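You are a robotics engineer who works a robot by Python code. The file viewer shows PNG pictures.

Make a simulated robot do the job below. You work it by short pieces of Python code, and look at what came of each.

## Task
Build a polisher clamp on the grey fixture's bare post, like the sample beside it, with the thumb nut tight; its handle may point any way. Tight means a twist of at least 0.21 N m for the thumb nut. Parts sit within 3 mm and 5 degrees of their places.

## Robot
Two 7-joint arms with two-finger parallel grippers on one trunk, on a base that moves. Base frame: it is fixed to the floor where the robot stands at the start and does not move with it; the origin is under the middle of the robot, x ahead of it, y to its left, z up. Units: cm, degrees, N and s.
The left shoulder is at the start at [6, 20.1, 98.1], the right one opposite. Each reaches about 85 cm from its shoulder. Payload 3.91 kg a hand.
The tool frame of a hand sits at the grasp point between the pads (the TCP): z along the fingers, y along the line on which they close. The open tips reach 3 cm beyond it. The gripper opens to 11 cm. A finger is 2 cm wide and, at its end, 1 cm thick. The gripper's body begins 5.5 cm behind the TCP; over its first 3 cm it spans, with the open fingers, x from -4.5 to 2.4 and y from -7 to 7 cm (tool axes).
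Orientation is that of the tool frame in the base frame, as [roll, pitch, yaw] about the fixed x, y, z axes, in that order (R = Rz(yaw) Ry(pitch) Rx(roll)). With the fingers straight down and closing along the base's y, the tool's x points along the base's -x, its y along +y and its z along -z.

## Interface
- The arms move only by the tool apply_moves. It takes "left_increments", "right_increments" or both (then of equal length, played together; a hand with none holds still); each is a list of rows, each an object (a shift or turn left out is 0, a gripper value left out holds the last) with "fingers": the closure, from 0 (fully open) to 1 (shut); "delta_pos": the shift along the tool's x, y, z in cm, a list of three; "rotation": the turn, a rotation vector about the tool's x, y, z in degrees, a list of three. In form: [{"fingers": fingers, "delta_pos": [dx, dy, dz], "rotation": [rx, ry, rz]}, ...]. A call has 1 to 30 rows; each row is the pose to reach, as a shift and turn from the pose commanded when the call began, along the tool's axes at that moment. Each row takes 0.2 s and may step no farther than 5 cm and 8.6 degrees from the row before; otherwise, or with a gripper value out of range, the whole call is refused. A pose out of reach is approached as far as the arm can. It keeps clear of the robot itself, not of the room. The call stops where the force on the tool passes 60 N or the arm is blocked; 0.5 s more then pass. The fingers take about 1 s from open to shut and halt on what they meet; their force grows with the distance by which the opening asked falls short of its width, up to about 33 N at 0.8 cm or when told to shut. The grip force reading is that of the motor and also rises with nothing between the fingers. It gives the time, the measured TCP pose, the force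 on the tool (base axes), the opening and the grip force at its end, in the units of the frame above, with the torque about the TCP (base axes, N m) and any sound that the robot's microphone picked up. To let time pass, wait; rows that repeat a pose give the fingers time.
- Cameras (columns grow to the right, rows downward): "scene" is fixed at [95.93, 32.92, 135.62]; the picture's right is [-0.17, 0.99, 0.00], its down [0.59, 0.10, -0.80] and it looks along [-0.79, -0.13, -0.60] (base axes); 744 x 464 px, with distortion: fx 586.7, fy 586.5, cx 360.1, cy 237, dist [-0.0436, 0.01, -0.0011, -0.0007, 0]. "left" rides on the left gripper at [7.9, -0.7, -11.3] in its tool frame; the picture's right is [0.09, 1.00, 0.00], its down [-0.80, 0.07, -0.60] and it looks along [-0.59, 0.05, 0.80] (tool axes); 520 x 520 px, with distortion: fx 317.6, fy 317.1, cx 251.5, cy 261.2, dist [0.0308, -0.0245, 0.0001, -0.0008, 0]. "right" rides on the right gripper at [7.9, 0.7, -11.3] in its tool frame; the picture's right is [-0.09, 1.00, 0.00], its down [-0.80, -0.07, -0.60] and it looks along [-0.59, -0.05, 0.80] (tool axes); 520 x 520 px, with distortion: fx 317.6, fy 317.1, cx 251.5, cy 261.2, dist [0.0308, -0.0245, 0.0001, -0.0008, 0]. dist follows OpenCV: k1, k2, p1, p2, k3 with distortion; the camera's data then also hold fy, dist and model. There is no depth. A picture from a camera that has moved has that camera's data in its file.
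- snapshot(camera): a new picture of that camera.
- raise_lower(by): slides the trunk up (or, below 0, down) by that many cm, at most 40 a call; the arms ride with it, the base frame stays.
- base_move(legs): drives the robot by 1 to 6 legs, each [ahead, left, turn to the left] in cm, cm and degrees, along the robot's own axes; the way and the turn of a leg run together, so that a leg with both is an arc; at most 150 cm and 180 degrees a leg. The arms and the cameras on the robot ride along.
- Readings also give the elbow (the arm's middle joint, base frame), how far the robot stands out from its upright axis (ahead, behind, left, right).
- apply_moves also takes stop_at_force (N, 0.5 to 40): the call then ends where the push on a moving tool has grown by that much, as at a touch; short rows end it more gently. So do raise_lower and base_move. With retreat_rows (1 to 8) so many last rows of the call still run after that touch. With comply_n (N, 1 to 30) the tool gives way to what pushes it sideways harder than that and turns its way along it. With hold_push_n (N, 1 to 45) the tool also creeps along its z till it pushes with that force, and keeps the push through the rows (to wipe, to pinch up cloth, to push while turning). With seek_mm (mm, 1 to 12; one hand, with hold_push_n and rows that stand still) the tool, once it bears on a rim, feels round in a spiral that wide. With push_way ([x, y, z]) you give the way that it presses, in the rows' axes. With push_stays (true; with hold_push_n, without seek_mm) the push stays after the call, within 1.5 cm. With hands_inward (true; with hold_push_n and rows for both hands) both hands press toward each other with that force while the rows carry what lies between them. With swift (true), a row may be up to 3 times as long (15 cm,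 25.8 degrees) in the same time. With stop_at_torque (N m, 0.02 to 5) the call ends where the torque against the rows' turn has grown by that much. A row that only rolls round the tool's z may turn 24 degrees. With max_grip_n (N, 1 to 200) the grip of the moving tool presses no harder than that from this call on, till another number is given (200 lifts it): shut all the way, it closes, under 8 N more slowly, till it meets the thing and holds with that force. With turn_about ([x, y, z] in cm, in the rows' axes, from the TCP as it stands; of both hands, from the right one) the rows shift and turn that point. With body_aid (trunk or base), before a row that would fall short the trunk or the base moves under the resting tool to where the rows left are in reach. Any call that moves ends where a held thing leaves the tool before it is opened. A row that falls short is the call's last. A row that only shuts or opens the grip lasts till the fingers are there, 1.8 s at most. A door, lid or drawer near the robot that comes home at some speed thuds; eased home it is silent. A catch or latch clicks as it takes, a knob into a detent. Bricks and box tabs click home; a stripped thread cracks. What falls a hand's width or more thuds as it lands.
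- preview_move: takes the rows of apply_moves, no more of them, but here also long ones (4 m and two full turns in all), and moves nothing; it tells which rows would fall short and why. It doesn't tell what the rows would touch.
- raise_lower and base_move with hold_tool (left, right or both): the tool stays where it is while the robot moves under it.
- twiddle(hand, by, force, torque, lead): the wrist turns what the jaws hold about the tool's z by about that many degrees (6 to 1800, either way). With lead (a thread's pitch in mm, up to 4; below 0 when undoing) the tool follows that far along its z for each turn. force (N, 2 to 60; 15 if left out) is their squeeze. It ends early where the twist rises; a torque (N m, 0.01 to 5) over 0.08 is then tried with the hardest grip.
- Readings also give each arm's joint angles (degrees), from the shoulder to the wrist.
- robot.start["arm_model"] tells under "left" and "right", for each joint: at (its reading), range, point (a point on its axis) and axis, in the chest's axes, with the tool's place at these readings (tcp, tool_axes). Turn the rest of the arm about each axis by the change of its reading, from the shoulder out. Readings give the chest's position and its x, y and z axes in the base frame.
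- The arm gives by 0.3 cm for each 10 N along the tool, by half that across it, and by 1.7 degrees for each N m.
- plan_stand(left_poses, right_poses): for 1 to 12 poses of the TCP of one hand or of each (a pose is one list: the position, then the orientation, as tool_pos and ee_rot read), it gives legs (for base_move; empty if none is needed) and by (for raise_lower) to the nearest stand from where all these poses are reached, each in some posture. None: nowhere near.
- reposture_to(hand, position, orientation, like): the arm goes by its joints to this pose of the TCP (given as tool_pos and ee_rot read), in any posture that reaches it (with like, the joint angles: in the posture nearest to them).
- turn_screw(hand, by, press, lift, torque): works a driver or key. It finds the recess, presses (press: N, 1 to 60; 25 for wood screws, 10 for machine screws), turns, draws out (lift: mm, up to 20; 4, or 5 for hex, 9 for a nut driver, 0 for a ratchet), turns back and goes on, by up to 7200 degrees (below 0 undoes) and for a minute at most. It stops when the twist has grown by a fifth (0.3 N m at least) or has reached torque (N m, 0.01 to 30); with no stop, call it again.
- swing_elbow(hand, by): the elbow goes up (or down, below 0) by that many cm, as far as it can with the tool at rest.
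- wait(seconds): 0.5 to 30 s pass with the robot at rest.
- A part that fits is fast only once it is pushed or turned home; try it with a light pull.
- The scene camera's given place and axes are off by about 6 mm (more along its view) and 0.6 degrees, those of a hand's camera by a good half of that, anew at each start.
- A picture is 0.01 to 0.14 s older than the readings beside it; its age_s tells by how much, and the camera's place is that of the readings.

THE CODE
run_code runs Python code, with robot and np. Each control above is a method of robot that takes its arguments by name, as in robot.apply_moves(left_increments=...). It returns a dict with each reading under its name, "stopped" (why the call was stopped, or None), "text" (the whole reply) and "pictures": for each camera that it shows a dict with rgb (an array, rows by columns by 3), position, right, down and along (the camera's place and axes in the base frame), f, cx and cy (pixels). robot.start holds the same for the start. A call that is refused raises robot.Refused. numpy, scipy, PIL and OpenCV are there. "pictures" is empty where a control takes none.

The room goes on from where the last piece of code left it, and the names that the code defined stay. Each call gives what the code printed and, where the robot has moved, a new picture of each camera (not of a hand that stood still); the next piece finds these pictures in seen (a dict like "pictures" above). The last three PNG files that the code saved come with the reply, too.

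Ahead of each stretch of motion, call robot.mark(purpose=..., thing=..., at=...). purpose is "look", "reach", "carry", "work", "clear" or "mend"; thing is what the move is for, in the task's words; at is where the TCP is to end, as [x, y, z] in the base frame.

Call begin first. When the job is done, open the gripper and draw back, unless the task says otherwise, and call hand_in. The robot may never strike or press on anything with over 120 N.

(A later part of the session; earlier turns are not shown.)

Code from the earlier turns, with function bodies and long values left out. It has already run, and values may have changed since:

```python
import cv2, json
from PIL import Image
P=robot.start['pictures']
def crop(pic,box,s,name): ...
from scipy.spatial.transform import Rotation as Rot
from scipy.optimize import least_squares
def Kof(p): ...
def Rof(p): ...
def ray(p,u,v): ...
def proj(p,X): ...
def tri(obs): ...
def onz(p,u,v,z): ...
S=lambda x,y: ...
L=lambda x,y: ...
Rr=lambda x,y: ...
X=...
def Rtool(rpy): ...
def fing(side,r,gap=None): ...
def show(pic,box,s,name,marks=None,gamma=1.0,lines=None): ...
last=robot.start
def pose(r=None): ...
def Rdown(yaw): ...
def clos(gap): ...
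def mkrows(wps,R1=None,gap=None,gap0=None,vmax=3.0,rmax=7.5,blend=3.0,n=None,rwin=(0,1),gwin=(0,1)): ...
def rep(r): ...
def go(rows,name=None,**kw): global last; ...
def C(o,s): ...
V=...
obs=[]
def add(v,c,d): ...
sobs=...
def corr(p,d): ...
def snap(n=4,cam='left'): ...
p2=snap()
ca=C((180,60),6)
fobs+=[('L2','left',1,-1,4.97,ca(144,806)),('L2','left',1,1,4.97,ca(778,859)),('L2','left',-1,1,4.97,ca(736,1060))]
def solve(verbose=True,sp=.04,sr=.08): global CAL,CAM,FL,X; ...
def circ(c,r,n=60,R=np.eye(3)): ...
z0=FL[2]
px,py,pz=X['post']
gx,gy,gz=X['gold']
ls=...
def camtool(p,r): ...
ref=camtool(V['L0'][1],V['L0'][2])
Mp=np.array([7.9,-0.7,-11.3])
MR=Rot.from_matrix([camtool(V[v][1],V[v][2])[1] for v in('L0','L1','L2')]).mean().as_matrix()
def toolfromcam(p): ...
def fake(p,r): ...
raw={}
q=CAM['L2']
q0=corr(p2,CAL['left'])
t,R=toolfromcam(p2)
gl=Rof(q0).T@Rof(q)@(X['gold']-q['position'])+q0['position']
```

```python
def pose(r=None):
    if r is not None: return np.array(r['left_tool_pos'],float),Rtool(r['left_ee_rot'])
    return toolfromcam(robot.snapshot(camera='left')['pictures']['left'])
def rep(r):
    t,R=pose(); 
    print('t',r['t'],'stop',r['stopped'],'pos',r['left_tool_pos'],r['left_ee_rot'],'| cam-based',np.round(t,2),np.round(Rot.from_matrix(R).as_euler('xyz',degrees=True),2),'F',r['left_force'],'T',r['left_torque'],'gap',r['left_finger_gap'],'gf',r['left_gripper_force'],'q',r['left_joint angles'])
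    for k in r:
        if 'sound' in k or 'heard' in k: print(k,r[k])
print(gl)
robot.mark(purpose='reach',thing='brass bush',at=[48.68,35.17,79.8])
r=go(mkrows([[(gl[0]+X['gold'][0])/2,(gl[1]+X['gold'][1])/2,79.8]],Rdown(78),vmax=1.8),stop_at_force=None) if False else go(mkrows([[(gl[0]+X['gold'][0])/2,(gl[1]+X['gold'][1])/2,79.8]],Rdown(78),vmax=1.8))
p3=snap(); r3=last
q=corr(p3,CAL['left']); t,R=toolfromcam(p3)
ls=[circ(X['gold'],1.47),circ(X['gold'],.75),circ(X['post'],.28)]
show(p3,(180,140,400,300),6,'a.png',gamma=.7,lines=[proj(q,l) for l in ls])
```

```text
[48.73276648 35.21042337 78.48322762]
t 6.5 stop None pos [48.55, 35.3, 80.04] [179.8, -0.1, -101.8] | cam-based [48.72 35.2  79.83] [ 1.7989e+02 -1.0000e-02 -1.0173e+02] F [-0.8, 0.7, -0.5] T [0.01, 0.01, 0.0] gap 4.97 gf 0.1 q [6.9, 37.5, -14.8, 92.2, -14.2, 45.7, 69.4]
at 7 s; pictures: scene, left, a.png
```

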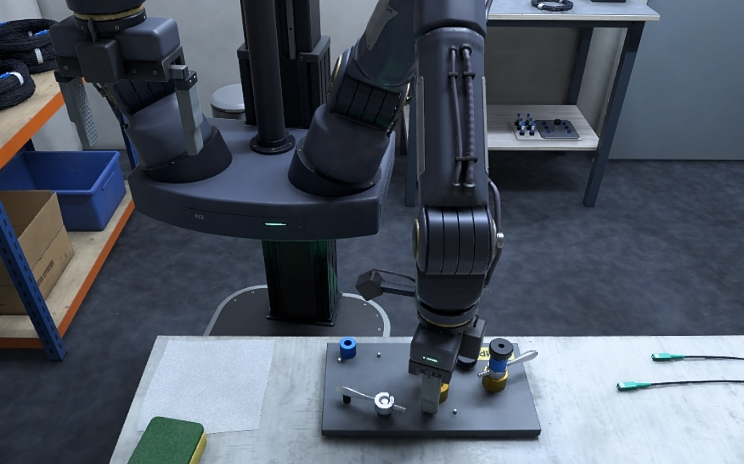

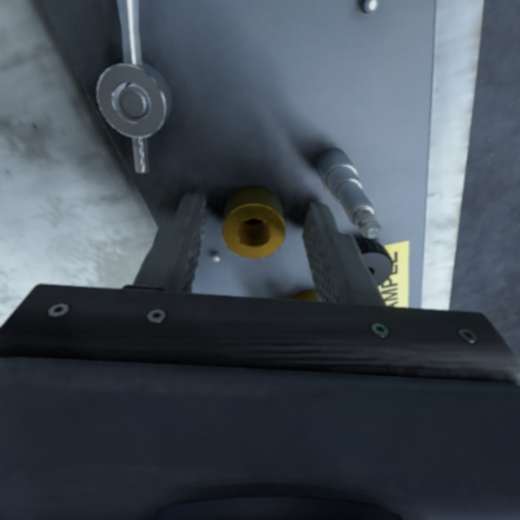

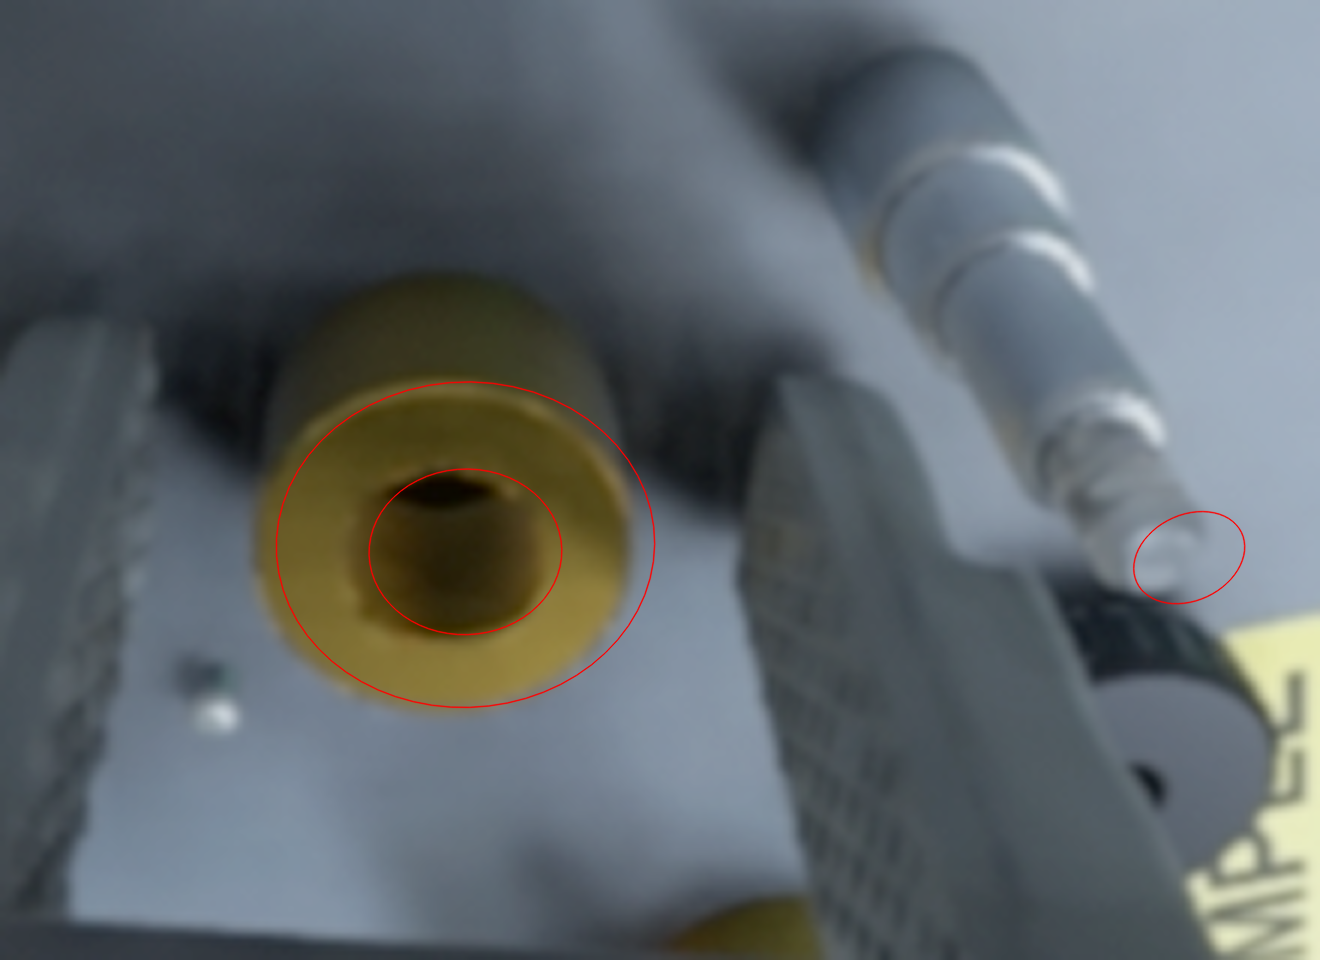

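```python
from scipy.ndimage import map_coordinates, gaussian_filter
def fitcirc(q,c,r,arc=(0,360),win=4,fixr=False,it=3,n=72,R=np.eye(3),sign=0):
    im=q['rgb'].astype(float); c=np.array(c,float)
    im=np.stack([gaussian_filter(im[...,k],.5) for k in range(3)],-1)
    for i in range(it):
        t=np.radians(np.linspace(arc[0],arc[1],n)); e=np.stack([np.cos(t),np.sin(t),0*t],1)@R.T
        tg=np.stack([-np.sin(t),np.cos(t),0*t],1)@R.T
        u=proj(q,c+r*e); T=proj(q,c+r*e+.01*tg)-u; N=np.stack([T[:,1],-T[:,0]],1); N/=np.linalg.norm(N,axis=1)[:,None]
        N*=np.sign(np.sum(N*(proj(q,c+(r+.01)*e)-u),1))[:,None]
        w=win if i==0 else min(win,2)
        s=np.arange(-w,w+.01,.1); pts=u[:,None]+s[None,:,None]*N[:,None]
        pr=np.stack([map_coordinates(im[...,k],[pts[...,1],pts[...,0]],order=3,mode='nearest') for k in range(3)],-1)
        G=np.gradient(pr,axis=1)
        g=np.linalg.norm(G,axis=2) if sign==0 else np.maximum(sign*G.sum(2),0)
        j=g.argmax(1); wt=g.max(1)*((j>0)&(j<len(s)-1)); wt=np.minimum(wt/np.percentile(wt,70),1)
        E=pts[np.arange(n),j]
        def f(x):
            rr=r if fixr else x[2]
            return wt*np.sum((proj(q,c+R@[x[0],x[1],0]+rr*e)-E)*N,1)
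        so=least_squares(f,[0,0,r],loss='cauchy',f_scale=.3)
        c=c+R@[so.x[0],so.x[1],0]; r=r if fixr else so.x[2]
    return c,r,np.median(np.abs(so.fun))
V['L3']=('left',p3,fake(p3,r3)); raw['L3']=r3
CAM['L3']=corr(p3,CAL['left'])
ims=[]
for v in ('L0','L1','L2','L3','S'):
    q=CAM[v]; row=[]
    for k,rad in (('gold',1.45),('hub',1.15),('nut',1.3),('post',.26)):
        c0=X[k]+([.15,-.03,0] if v=='L3' else 0)
        c,rr,e=fitcirc(q,c0,rad,win=2.5 if v in('L2','L3') else 1.5); u=proj(q,c)[0]
        old=[o[2] for o in obs if o[0]==v and o[1]==k]
        print(v,k,np.round(c,2),round(rr,3),round(e,2),np.round(u,2),np.round(old,2))
        h=int(max(10,np.abs(proj(q,circ(c,rr))-u).max()+6)); b=(int(u[0])-h,int(u[1])-h,int(u[0])+h,int(u[1])+h)
        row.append(cv2.resize(show(q,b,int(300/(2*h))+1,None,gamma=.7,lines=[proj(q,circ(c,rr))]),(280,280)))
    ims.append(np.hstack(row))
Image.fromarray(np.vstack(ims)).save('a.png')
show(p3,(340,0,460,310),4,'b.png',gamma=.7);
```

```text
L0 gold [48.62 35.19 78.46] 1.509 0.14 [173.99 159.91] [[173.92 160.08]]
L0 hub [52.27 29.28 78.68] 1.153 0.01 [131.7  182.56] [[130.42 182.92]]
L0 nut [42.88 38.8  77.81] 1.401 0.18 [201.65 114.98] [[201.42 114.75]]
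L0 post [44.67 33.14 82.66] 0.336 0.14 [146.6  136.24] [[146.75 136.58]]
L1 gold [48.65 35.16 78.46] 1.486 0.2 [228.1 149.7] [[228.25 149.42]]
L1 hub [52.36 29.19 78.68] 1.24 0.09 [134.55 119.06] [[134.58 118.92]]
L1 nut [42.91 38.79 77.81] 1.336 0.14 [315.16 135.65] [[314.92 135.08]]
L1 post [44.66 33.12 82.66] 0.251 0.1 [249.98 101.45] [[249.42 101.58]]
L2 gold [48.66 35.17 78.46] 1.484 0.1 [250.98 185.93] [[251.25 186.08]]
L2 hub [52.36 29.2  78.68] 1.222 0.1 [161.51  82.85] [[161.42  81.42]]
L2 nut [42.82 38.7  77.81] 1.278 0.09 [343.18 220.91] [[342.08 221.58]]
L2 post [44.69 33.1  82.66] 0.214 0.07 [333.32 169.68] [[333.25 169.58]]
L3 gold [48.81 35.16 78.46] 1.49 0.1 [253.36 232.04] []
L3 hub [52.51 29.2  78.68] 1.21 0.09 [131.26 102.79] []
L3 nut [43.04 38.71 77.81] 1.273 0.07 [367.65 271.6 ] []
L3 post [44.86 33.09 82.66] 0.204 0.04 [372.18 232.77] []
S gold [48.63 35.16 78.46] 1.456 0.07 [436.51 382.51] [[436.4 382.6]]
S hub [52.36 29.16 78.68] 1.174 0.1 [383.9  399.67] [[384.  399.6]]
S nut [42.91 38.74 77.81] 1.318 0.15 [466.32 354.65] [[466.2 354.4]]
S post [44.66 33.06 82.66] 0.217 0.0 [423.98 333.18] [[423.8 333.2]]
at 7 s; pictures: a.png, b.png
```

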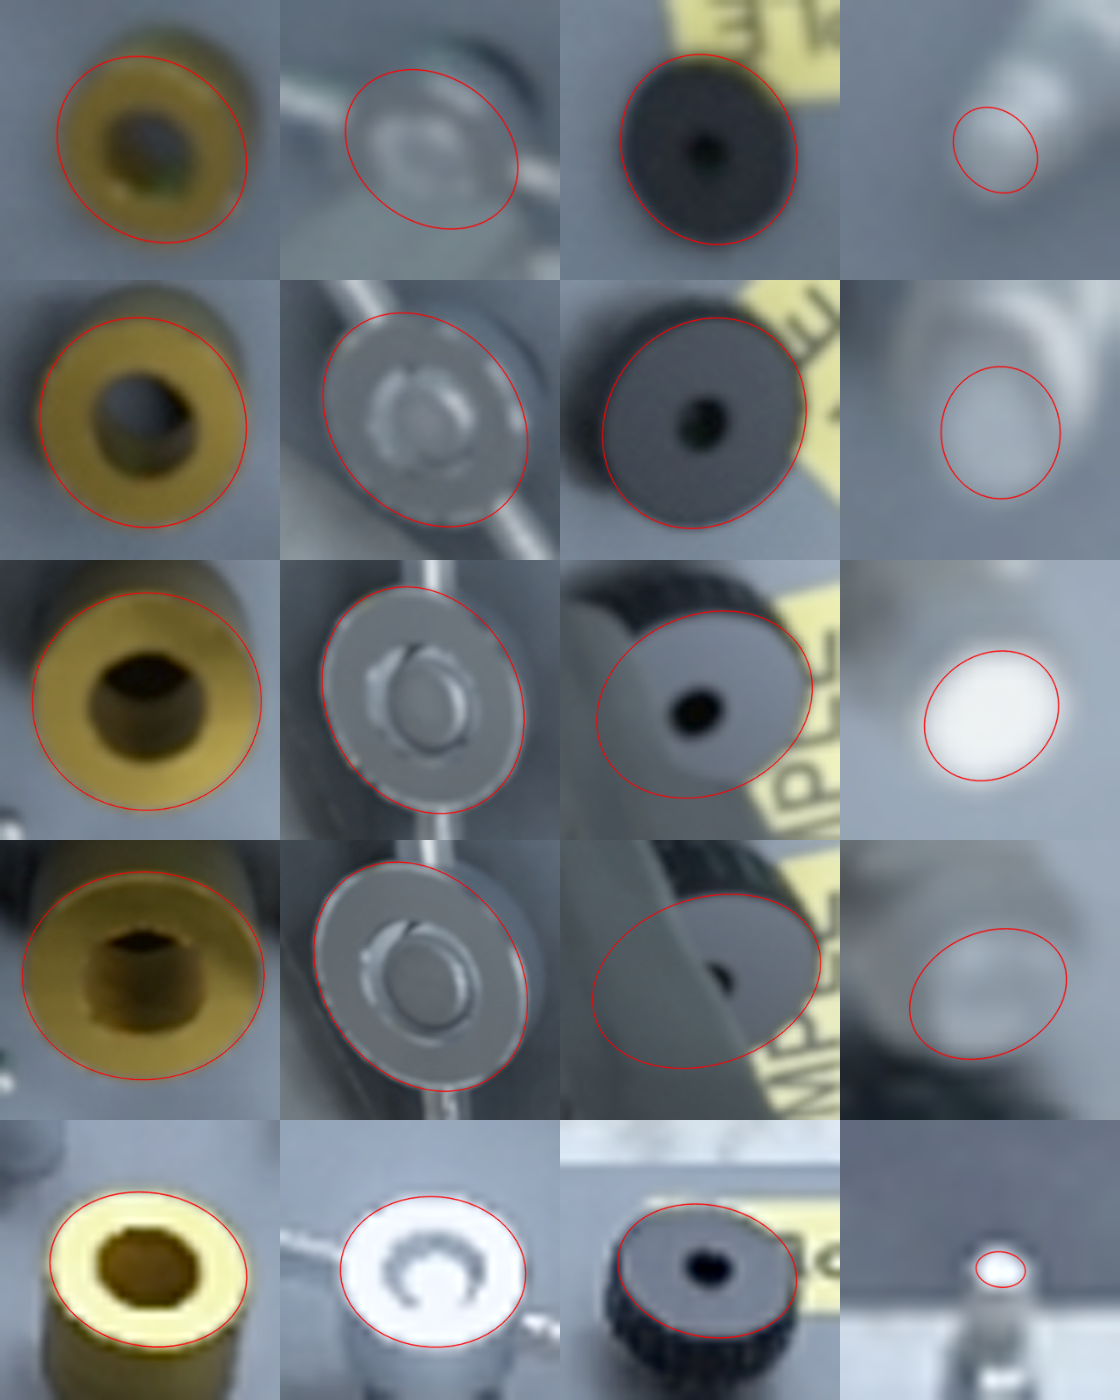

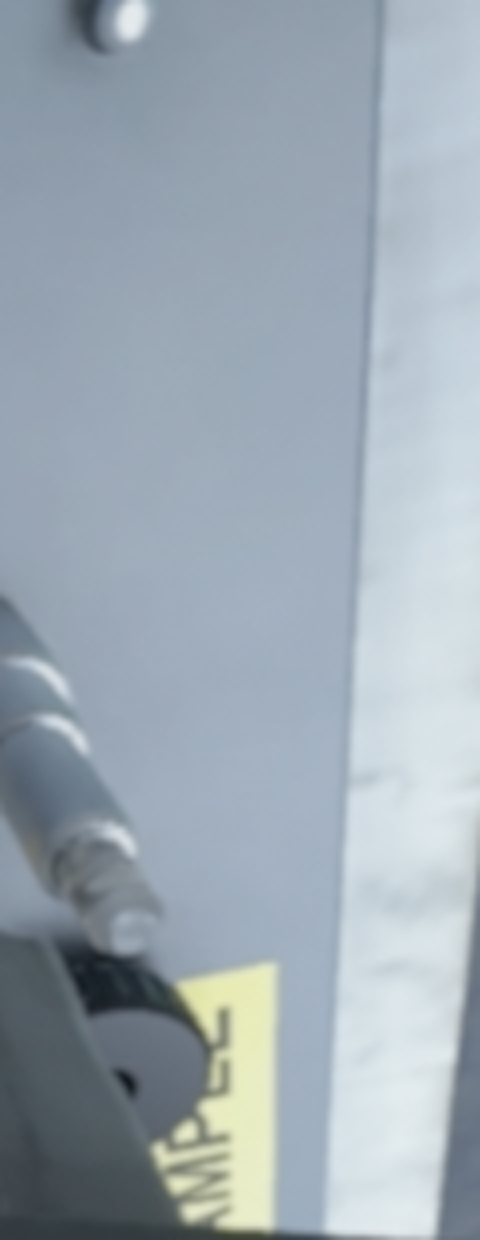

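```python
def setobs(v,k,uv,sg):
    global obs
    obs=[o for o in obs if not(o[0]==v and o[1]==k)]+[(v,k,tuple(uv),sg)]
for v,k,uv,sg in [('L0','gold',(173.95,160.0),.3),('L1','gold',(228.15,149.6),.25),('L1','hub',(134.55,119.06),.3),('L1','nut',(315.05,135.4),.3),('L2','gold',(251.05,185.95),.2),('L2','hub',(161.51,82.85),.25),('L2','post',(333.32,169.68),.2),('L3','gold',(253.36,232.04),.25),('L3','hub',(131.26,102.79),.25),('L3','post',(372.3,232.6),.5),('S','gold',(436.5,382.55),.2),('S','hub',(383.9,399.65),.25),('S','post',(423.95,333.2),.3)]: setobs(v,k,uv,sg)
add('L3',C((340,0),4),dict(lab_nR=(277,962),pin1=(127,17,1.)))
add('L3',C((180,140),6),dict(pin2=(217,714,.7)))
solve(sp=.08,sr=.12)
robot.mark(purpose='reach',thing='brass bush',at=[48.68,35.17,79.8])
r=go([{'fingers':1.0}],max_grip_n=15)
p4=snap(); r4=last
show(p4,(180,140,400,300),6,'a.png',gamma=.7,lines=[proj(CAM['L3'],circ(X['gold'],1.48))]);
print(r['text'])
```

```text
rms 0.55654987393866
scene [ 0.68  0.51 -0.25 -0.4  -0.17 -0.42]
left [-0.18  0.19  0.01 -0.03  0.04  0.14]
right [ 0.08  0.29  0.28  0.41  0.15 -0.16]
left sd [0.05 0.11 0.16 0.17 0.16 0.13]
finger,plate [ 3.02  0.97 76.26  0.12] [0.17 0.02 0.2  0.03]
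L0 [ 0.03  0.03 -0.02  0.01 -0.03 -0.03]
R0 [ 0.01  0.01  0.01  0.04  0.02 -0.02]
L1 [-0.06  0.02  0.02  0.06  0.05  0.01]
L2 [ 0.02 -0.06 -0.02 -0.04 -0.08  0.02]
L3 [ 0.11 -0.01 -0.02 -0.05  0.01  0.  ]
blue [43.65 23.2  78.31] [0.09 0.07 0.22]
c_farL [51.98 47.79 76.25] [0.09 0.08 0.21]
c_farR [55.97 22.27 76.27] [0.08 0.07 0.21]
c_nearL [38.26 45.64 76.23] [0.08 0.08 0.21]
c_nearR [42.28 20.05 76.22] [0.09 0.08 0.21]
gold [48.7  35.16 78.42] [0.07 0.06 0.2 ]
hpin [53.02 31.83 78.31] [0.08 0.07 0.23]
htip [51.04 23.1  77.97] [0.09 0.08 0.23]
hub [52.41 29.17 78.67] [0.07 0.06 0.2 ]
lab_fL [41.45 45.32 76.26] [0.08 0.09 0.21]
lab_nL [39.22 44.93 76.26] [0.08 0.08 0.21]
lab_nR [40.32 37.96 76.28] [0.07 0.07 0.21]
nut [42.93 38.76 77.79] [0.07 0.07 0.21]
pin1 [43.61 27.33 76.75] [0.08 0.06 0.23]
pin2 [51.1  37.6  76.77] [0.08 0.07 0.22]
pin3 [45.39 22.34 76.81] [0.1  0.09 0.24]
post [44.72 33.08 82.64] [0.06 0.06 0.2 ]
snut [45.77 42.35 83.09] [0.07 0.07 0.2 ]
  big L0 lab_nR [ 0.3 -0.8]
  big L0 c_nearR [-0.9  0. ]
[-0.   0.4 -0.1 -0.1 -0.1 -0.5 -0.6  0.8  0.3  0.1  0.1 -0.  -0.2 -0.5
 -0.5 -0.2  0.2  0.3 -0.2 -0.1 -0.2 -0.7]
t 8.4 stop None pos [48.59, 35.31, 80.08] [-179.9, -0.1, -101.8] | cam-based [48.59 35.25 79.98] [-1.7984e+02 -5.0000e-02 -1.0175e+02] F [-0.2, 0.5, 0.7] T [0.03, 0.01, 0.04] gap 2.92 gf 15.8 q [7.1, 37.4, -14.7, 92.2, -14.1, 45.5, 69.3]
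t: 8.4
left_tool_pos: [48.59, 35.31, 80.08]
left_ee_rot: [-179.9, -0.1, -101.8]
left_force: [-0.2, 0.5, 0.7]
left_mean force: [-0.17, -0.1, 0.13]
left_torque: [0.03, 0.01, 0.04]
left_finger_gap: 2.92
left_gripper_force: 15.8
left_joint angles: [7.1, 37.4, -14.7, 92.2, -14.1, 45.5, 69.3]
left_elbow: [26.19, 31.82, 122.32]
right_tool_pos: [44.59, 1.4, 108.98]
right_ee_rot: [-180.0, -0.1, -180.0]
right_force: [-0.2, 0.1, -0.2]
right_mean force: [-0.02, 0.22, -0.1]
right_torque: [-0.03, 0.0, -0.02]
right_finger_gap: 11.02
right_gripper_force: 0.0
right_joint angles: [-42.4, 33.6, -6.0, 67.6, -12.6, 91.3, 38.2]
right_elbow: [19.97, -18.02, 128.84]
left joints allow a turn about the tool's z of: [270.0, -160.0]
trunk travel left (down, up): [-42.5, 16.5]
robot x, y, heading: [0.04, 0.22, 0.0]
stands out: [54.6, 28.7, 39.9, 29.8]
chest position: [0.17, 0.01, 98.16]
chest axes: [[1.0, 0.0, -0.002], [0.0, 1.0, -0.0009], [0.002, 0.0009, 1.0]]
at 8 s; pictures: scene, left, a.png
```

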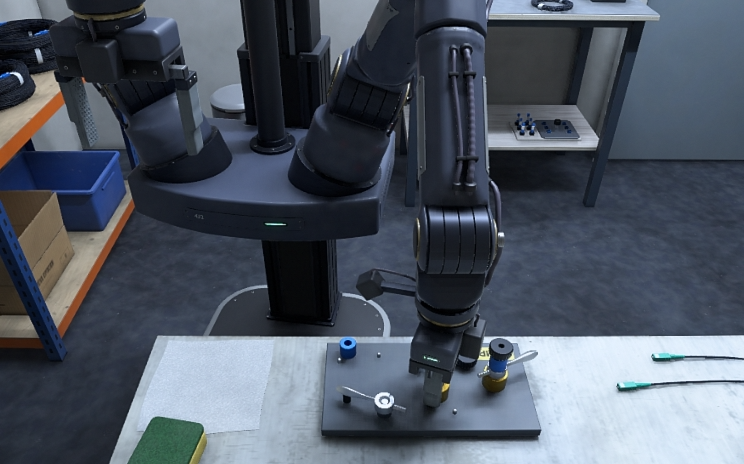

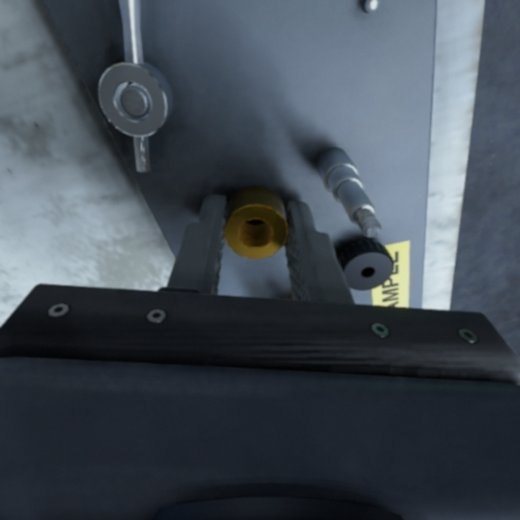

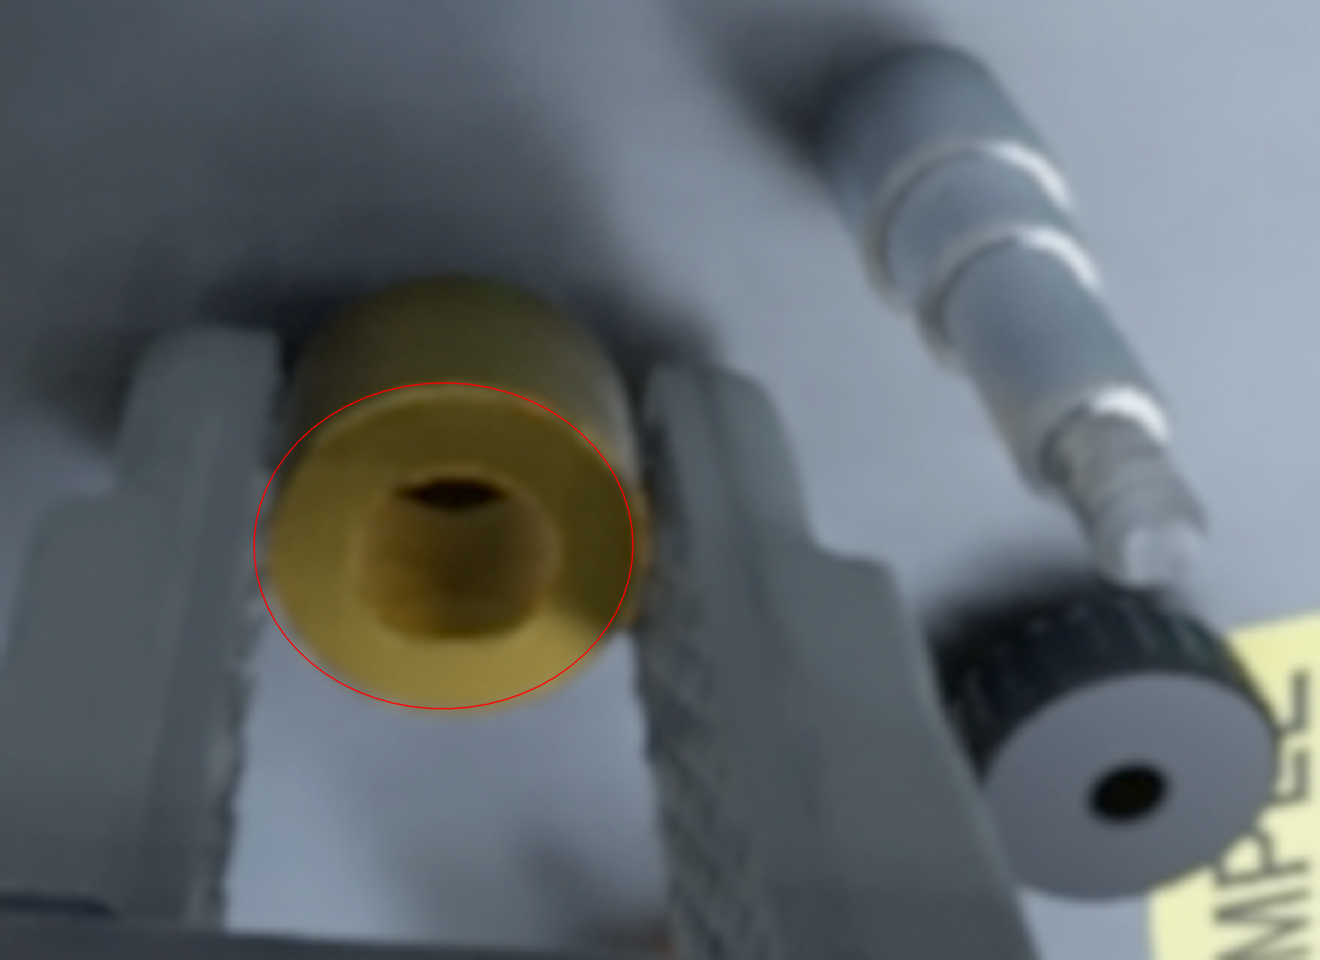

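```python
def avgpose(p,r):
    a=toolfromcam(p); b=pose(r)
    return (a[0]+b[0])/2, Rot.from_matrix([a[1],b[1]]).mean().as_matrix()
def camat(p,t,R):
    q=dict(p); q['position']=t+R@Mp; q['right'],q['down'],q['along']=MR@R.T; return corr(q,CAL['left'])
def locate(p,r,feats,pts=(),verbose=True,fixq=None):
    """feats: (centre, radius, kwargs) of rims; pts: (X, uv, sigma). Gives the tool pose in the map."""
    t0,R0=avgpose(p,r); t,R=t0,R0
    for it in range(2):
        q=camat(p,t,R); O=list(pts)
        for c,rad,kw in feats:
            kw=dict(kw); sg=kw.pop('sg',.3)
            c2,r2,e=fitcirc(q,c,rad,win=(kw.pop('win',4) if it==0 else (kw.pop('win',0)*0+2)),**kw); O.append((c,proj(q,c2)[0],sg))
            if verbose and it: print('  rim',np.round(c,2),round(r2,3),round(e,2))
        def f(x):
            q=camat(p,t0+x[:3],Rot.from_rotvec(x[3:],degrees=True).as_matrix()@R0)
            return np.r_[np.concatenate([(proj(q,c)[0]-uv)/sg for c,uv,sg in O]),x[:3]/.09,x[3:]/.13]
        so=least_squares(f,np.zeros(6),loss='soft_l1'); t=t0+so.x[:3]; R=Rot.from_rotvec(so.x[3:],degrees=True).as_matrix()@R0
    if verbose: print('  tool',np.round(t,3),np.round(Rot.from_matrix(R).as_euler('xyz',degrees=True),2),'corr',np.round(so.x,2),'res',np.round(so.fun[:-6],1))
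    return t,R,camat(p,t,R)
ca=C((180,140),6)
t4,R4,q4=locate(p4,r4,[(X['hub'],1.21,{}),(X['nut'],1.3,{}),(X['nut'],.33,{'win':3})],[(X['post'],ca(1164,553),.6)])
cg,rg,e=fitcirc(q4,X['gold'],1.48,arc=(45,115)); print(cg,rg)
cg,rg,e=fitcirc(q4,X['gold']+[-.1,0,0],1.48); print(cg,rg,e)
gt=R4.T@(cg-t4); print('bush top in tool',gt)
z0=FL[2]; px,py,pz=X['post']
steps=[]
for h,rad,arc in((0.0,.7,(200,340)),(2.1,.7,(200,340)),(3.4,.55,(200,340)),(5.3,.42,(200,340))):
    steps.append(circ([px,py,z0+h],rad))
show(p4,(200,130,410,300),7,'a.png',gamma=.7,lines=[proj(q4,l) for l in steps+[circ(cg,rg),circ(X['nut'],1.3),circ(X['post'],.21)]]);
```

```text
rim [52.41 29.17 78.67] 1.213 0.08
  rim [42.93 38.76 77.79] 1.308 0.11
  rim [42.93 38.76 77.79] 0.337 0.0
  tool [48.631 35.195 79.877] [-1.7993e+02 -8.0000e-02 -1.0167e+02] corr [ 0.04 -0.08 -0.15  0.01  0.05  0.11] res [-1.3 -0.   0.   0.   0.7  0.2  0.  -0.3]
[48.6429304  35.24056064 78.42117785] 1.4900452604829542
[48.64348387 35.22724715 78.42117785] 1.500439515539239 0.11220431709957371
bush top in tool [-0.0357923  -0.00423653  1.45535999]
at 8 s; pictures: a.png
```

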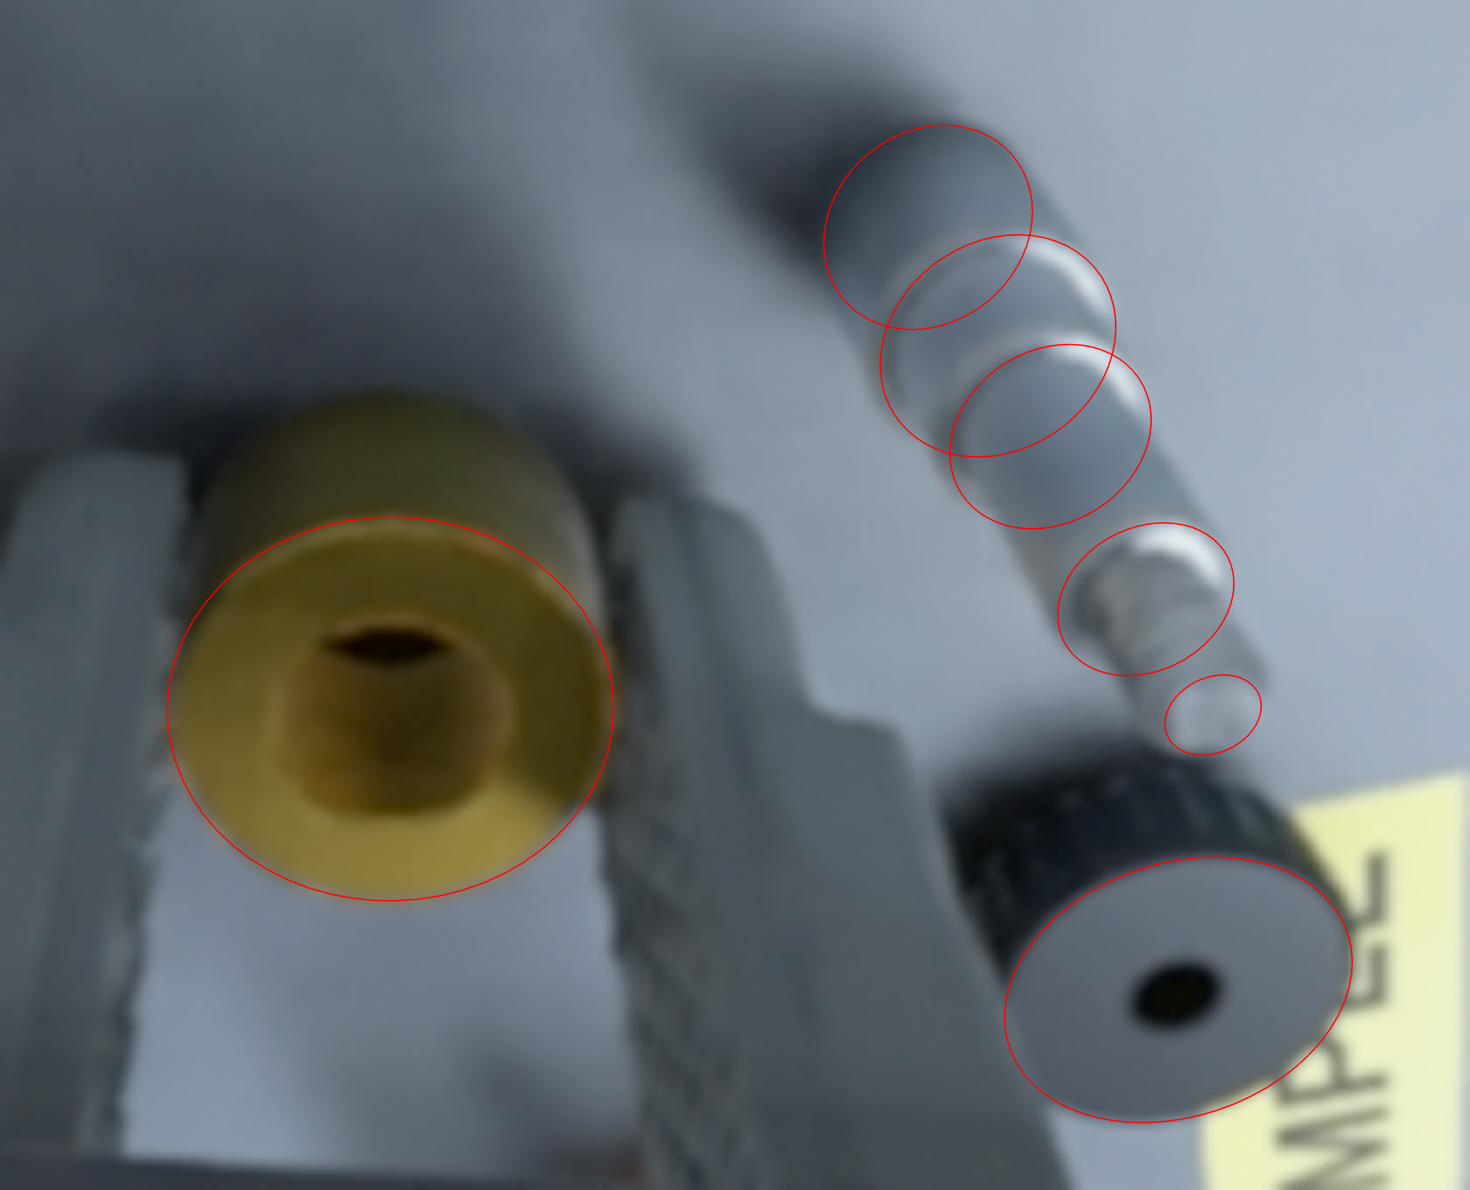

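```python
cur=(t4,R4)
def pose(r=None):
    if r is not None: return np.array(r['left_tool_pos'],float),Rtool(r['left_ee_rot'])
    return cur
def go(rows,**kw):
    global last,cur,pic
    r=robot.apply_moves(left_increments=rows,**kw); return after(r)
def after(r):
    global last,cur,pic
    last=r; pic=snap(3); cur=avgpose(pic,r)
    print('t',r['t'],'stop',r['stopped'],'| pos',np.round(cur[0],2),np.round(Rot.from_matrix(cur[1]).as_euler('xyz',degrees=True),2),'F',r['left_force'],r.get('left_mean force'),'T',r['left_torque'],'gap',r['left_finger_gap'],'gf',r['left_gripper_force'],'q7',r['left_joint angles'][-1])
    known=('t:','left_','right_','trunk','robot x','stands','chest','left joints')
    for l in r['text'].split('\n'):
        if not l.startswith(known): print('   >',l)
    return r
Rw=Rdown(78.2)
tgt=np.array([px,py,0])-Rw@[gt[0],gt[1],0]; tgt[2]=t4[2]+(pz-z0)+.6
robot.mark(purpose='carry',thing='brass bush',at=[float(tgt[0]),float(tgt[1]),79.9])
r=go(mkrows([[t4[0],t4[1],tgt[2]+.6],tgt],Rw,vmax=2.0,blend=1.8))
print(tgt)
t5,R5,q5=locate(pic,r,[(X['hub'],1.21,{})])
show(pic,(60,0,420,310),4,'a.png',gamma=.7,lines=[proj(q5,l) for l in steps+[circ(t5+R5@gt,1.5),circ(X['nut'],1.3),circ(X['hub'],1.21)]]+[proj(q5,circ(X[k],.1)) for k in X if proj(q5,X[k])[0,1]>0]);
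```

```text
t 10.6 stop None | pos [44.62 32.87 86.93] [ 179.95    0.22 -101.79] F [0.3, 0.9, -1.3] None T [0.0, 0.0, 0.02] gap 2.92 gf 16.4 q7 73.6
[44.70547005 33.04903327 86.86108555]
  rim [52.41 29.17 78.67] 1.237 0.11
  tool [44.596 32.901 86.928] [ 179.94    0.23 -101.78] corr [-0.02  0.03 -0.    0.01  0.01  0.01] res [0.1 0. ]
at 11 s; pictures: scene, left, a.png
```

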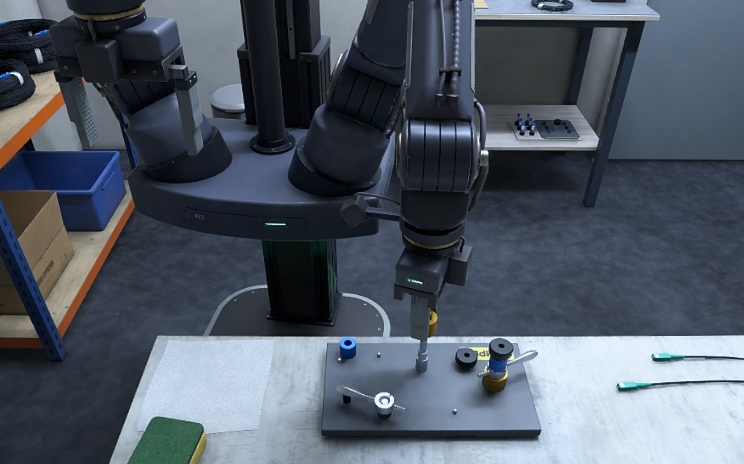

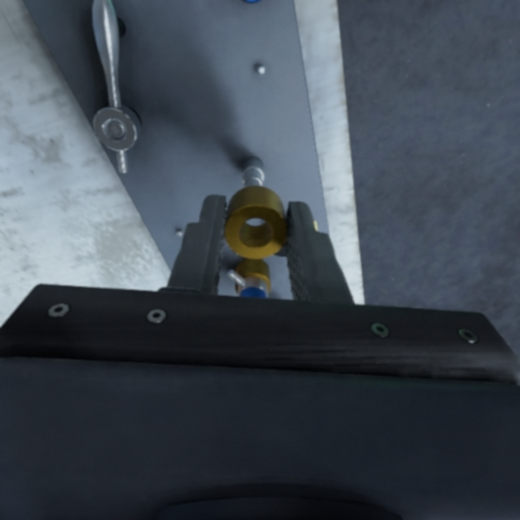

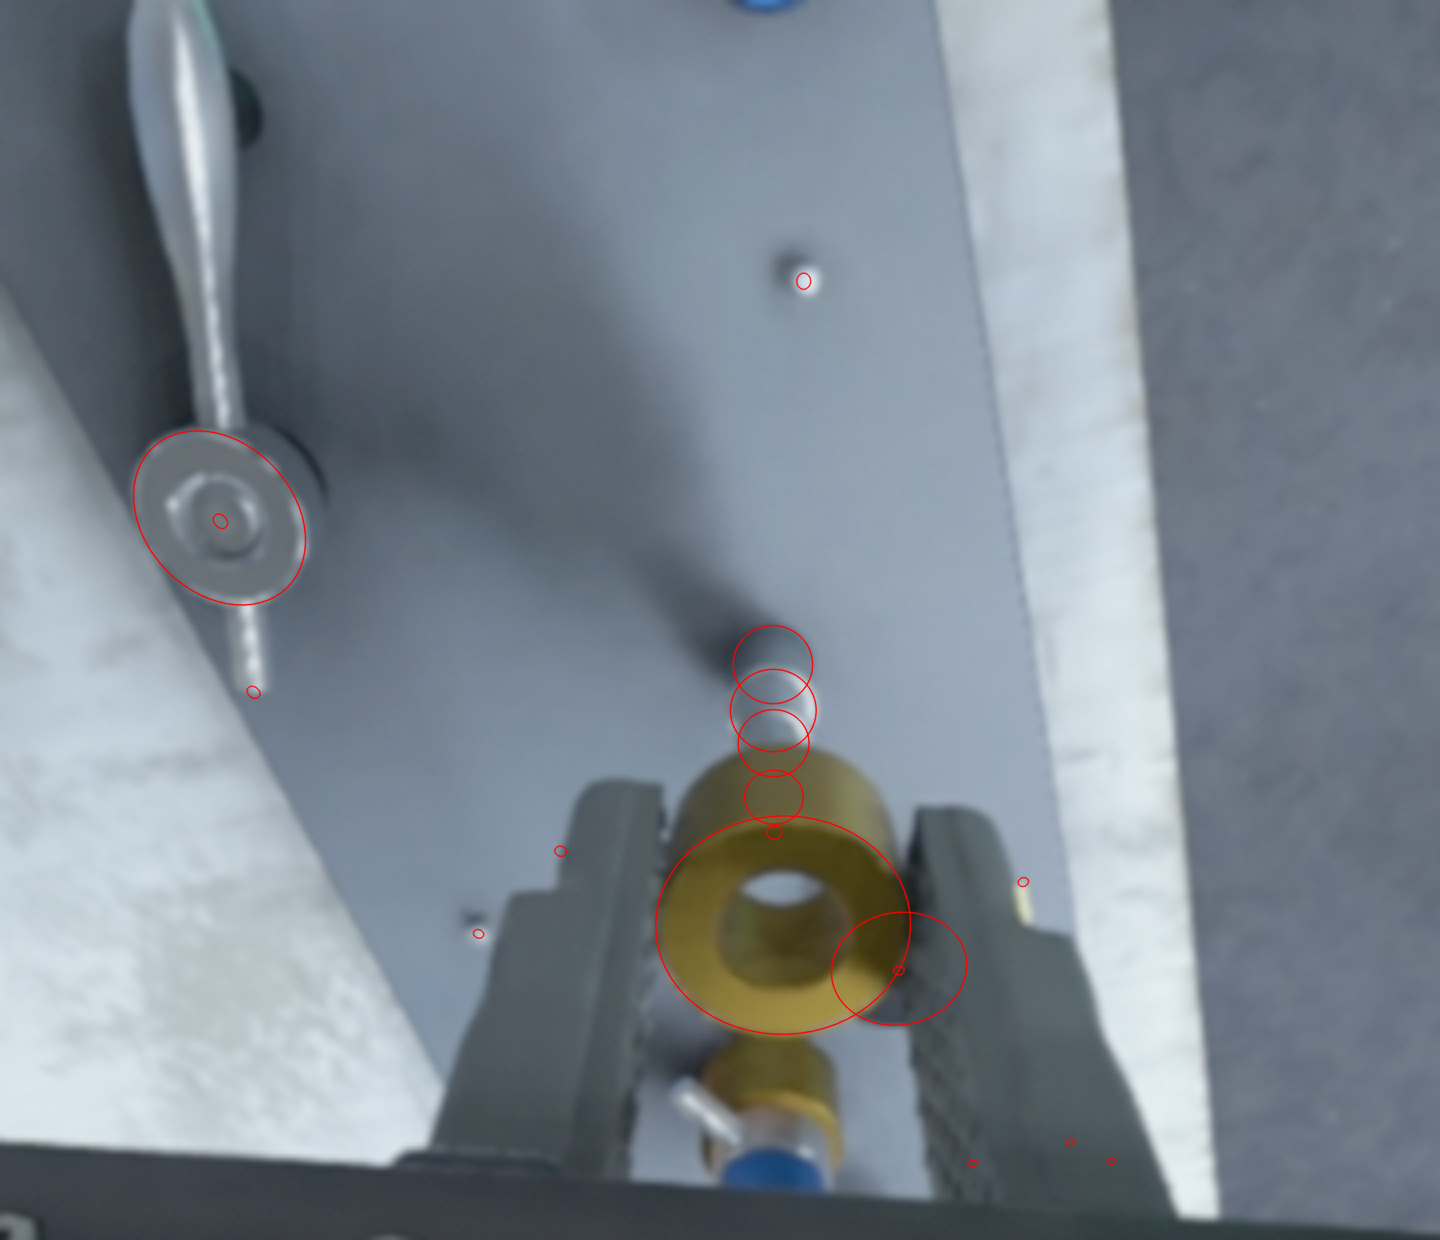

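```python
cur=(t5,R5)
tgt[2]=t4[2]+2.6
r=go(mkrows([[tgt[0],tgt[1],t5[2]-1.2],tgt],Rw,vmax=.6,blend=.6),stop_at_force=5)
t6,R6,q6=locate(pic,r,[(X['hub'],1.21,{})])
print('bush bottom - post',np.round((t6+R6@(gt+[0,0,2.17]))-[px,py,z0],2))
show(pic,(190,150,330,290),9,'a.png',gamma=.7,lines=[proj(q6,l) for l in steps[2:]+[circ(t6+R6@gt,1.5),circ(X['post'],.21)]]);
```

```text
t 13.4 stop None | pos [44.78 33.11 82.46] [ 179.9     0.24 -101.79] F [0.5, -0.5, -1.3] None T [0.01, -0.05, -0.02] gap 2.92 gf 16.3 q7 74.4
  rim [52.41 29.17 78.67] 1.212 0.18
  tool [44.73  33.104 82.433] [ 179.89    0.24 -101.8 ] corr [-0.05 -0.   -0.03  0.    0.01 -0.01] res [ 0.1 -0. ]
bush bottom - post [0.02 0.07 2.55]
at 13 s; pictures: scene, left, a.png
```

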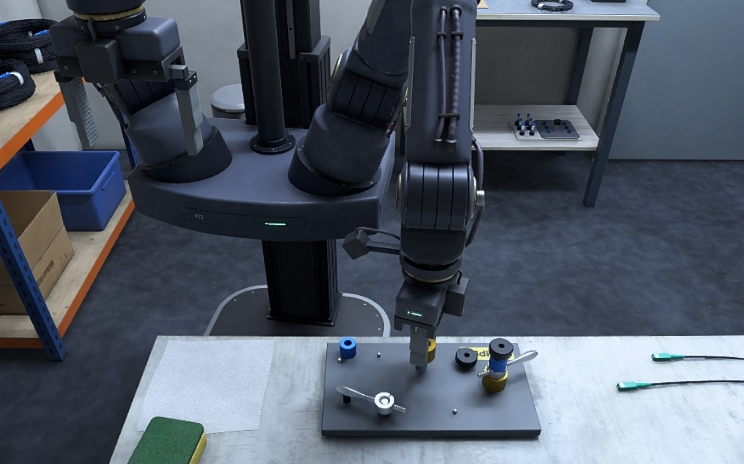

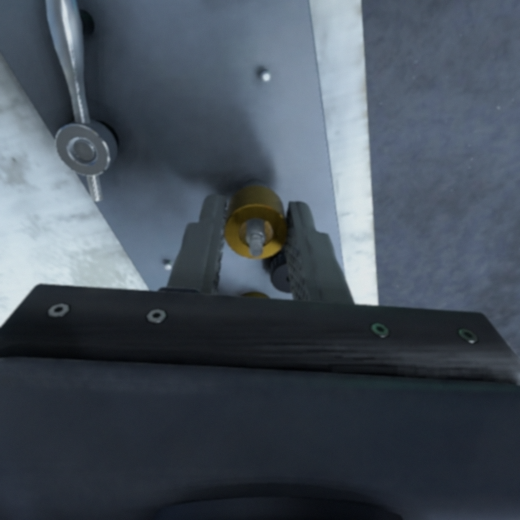

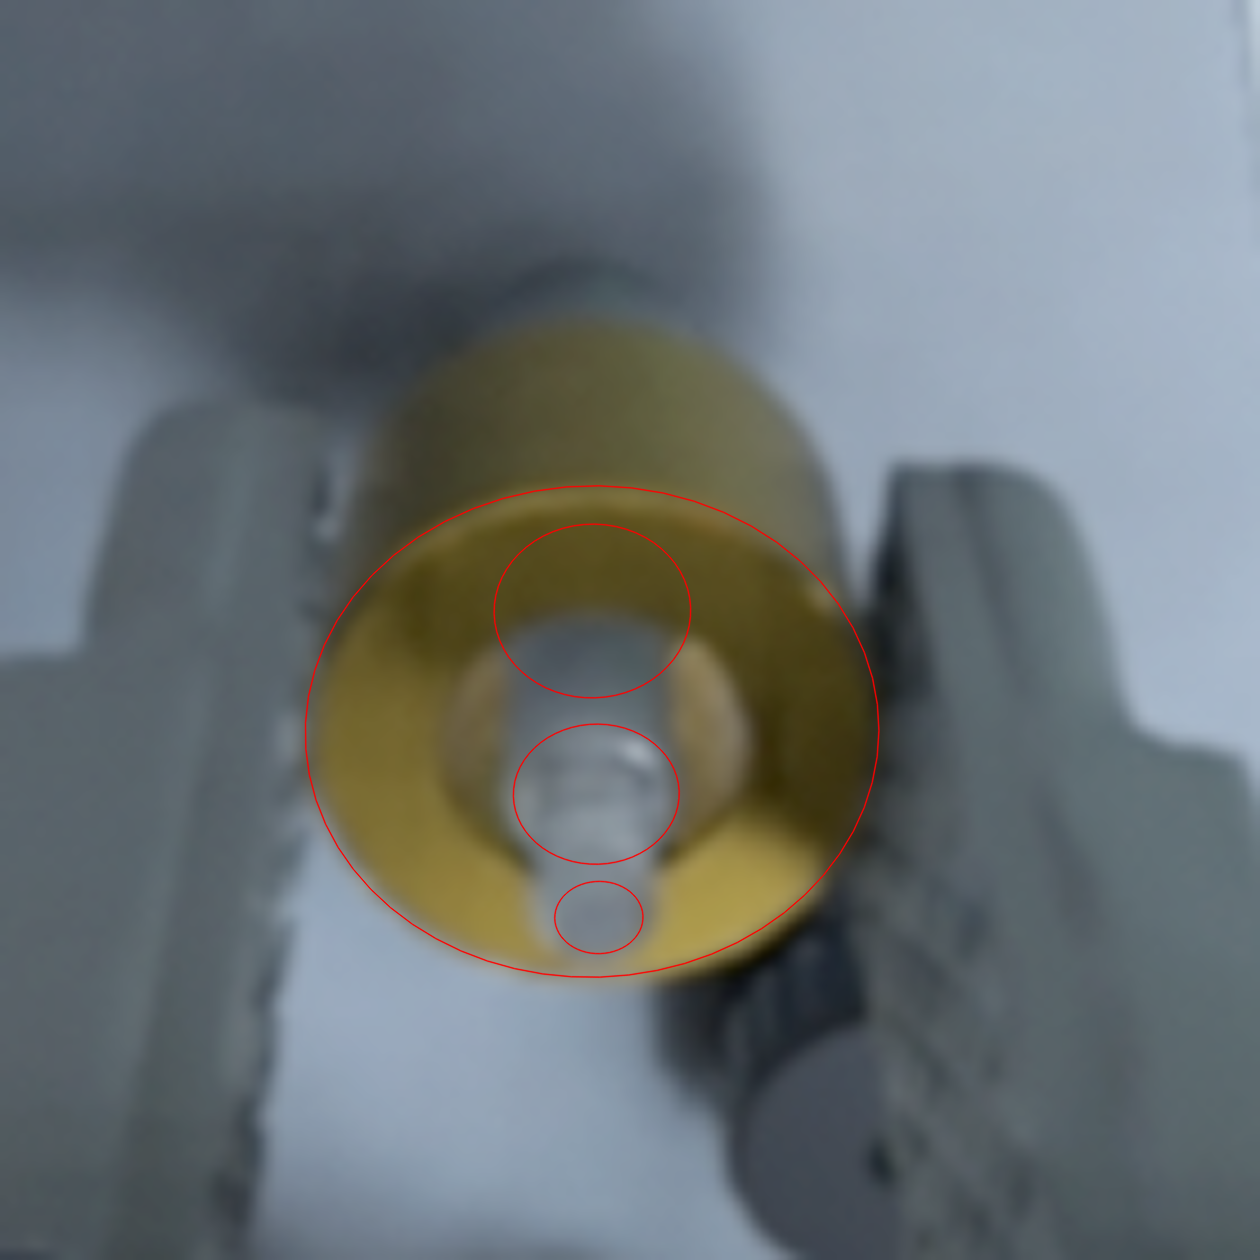

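```python
cur=(t6,R6)
a=t6+[0.0,-.05,-.3]; b=np.array([a[0],a[1],t4[2]-.3])
r=go(mkrows([a,b],R6,vmax=.35,blend=.1),stop_at_force=6)
t7,R7,q7=locate(pic,r,[(X['hub'],1.21,{})])
c,rr,e=fitcirc(q7,t7+R7@gt,1.5,fixr=True); print('bush top',c,rr,e,' in tool',R7.T@(c-t7))
show(pic,(190,150,330,290),9,'a.png',gamma=.7,lines=[proj(q7,l) for l in steps[2:]+[circ([px,py,X['gold'][2]],1.5),circ(X['post'],.21)]]);
```

```text
t 16.5 stop stopped in row 13 (left hand): the force on the tool changed by as much as was asked; the commanded pose now lies on the row's line, as far along as the tool got | pos [44.77 33.04 79.98] [-1.7997e+02 -1.7000e-01 -1.0180e+02] F [0.7, 0.4, 1.0] None T [-0.01, -0.03, 0.01] gap 2.92 gf 16.3 q7 73.8
   > stopped in row 13 (left hand): the force on the tool changed by as much as was asked; the commanded pose now lies on the row's line, as far along as the tool got
  rim [52.41 29.17 78.67] 1.207 0.1
  tool [44.717 33.037 79.941] [-1.7998e+02 -1.7000e-01 -1.0181e+02] corr [-0.05 -0.01 -0.03  0.    0.01 -0.01] res [ 0.1 -0. ]
bush top [44.7206281  33.06942973 78.48542023] 1.5 0.08948536332395413  in tool [-0.03661842  0.00320835  1.45535487]
at 17 s; pictures: scene, left, a.png
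```

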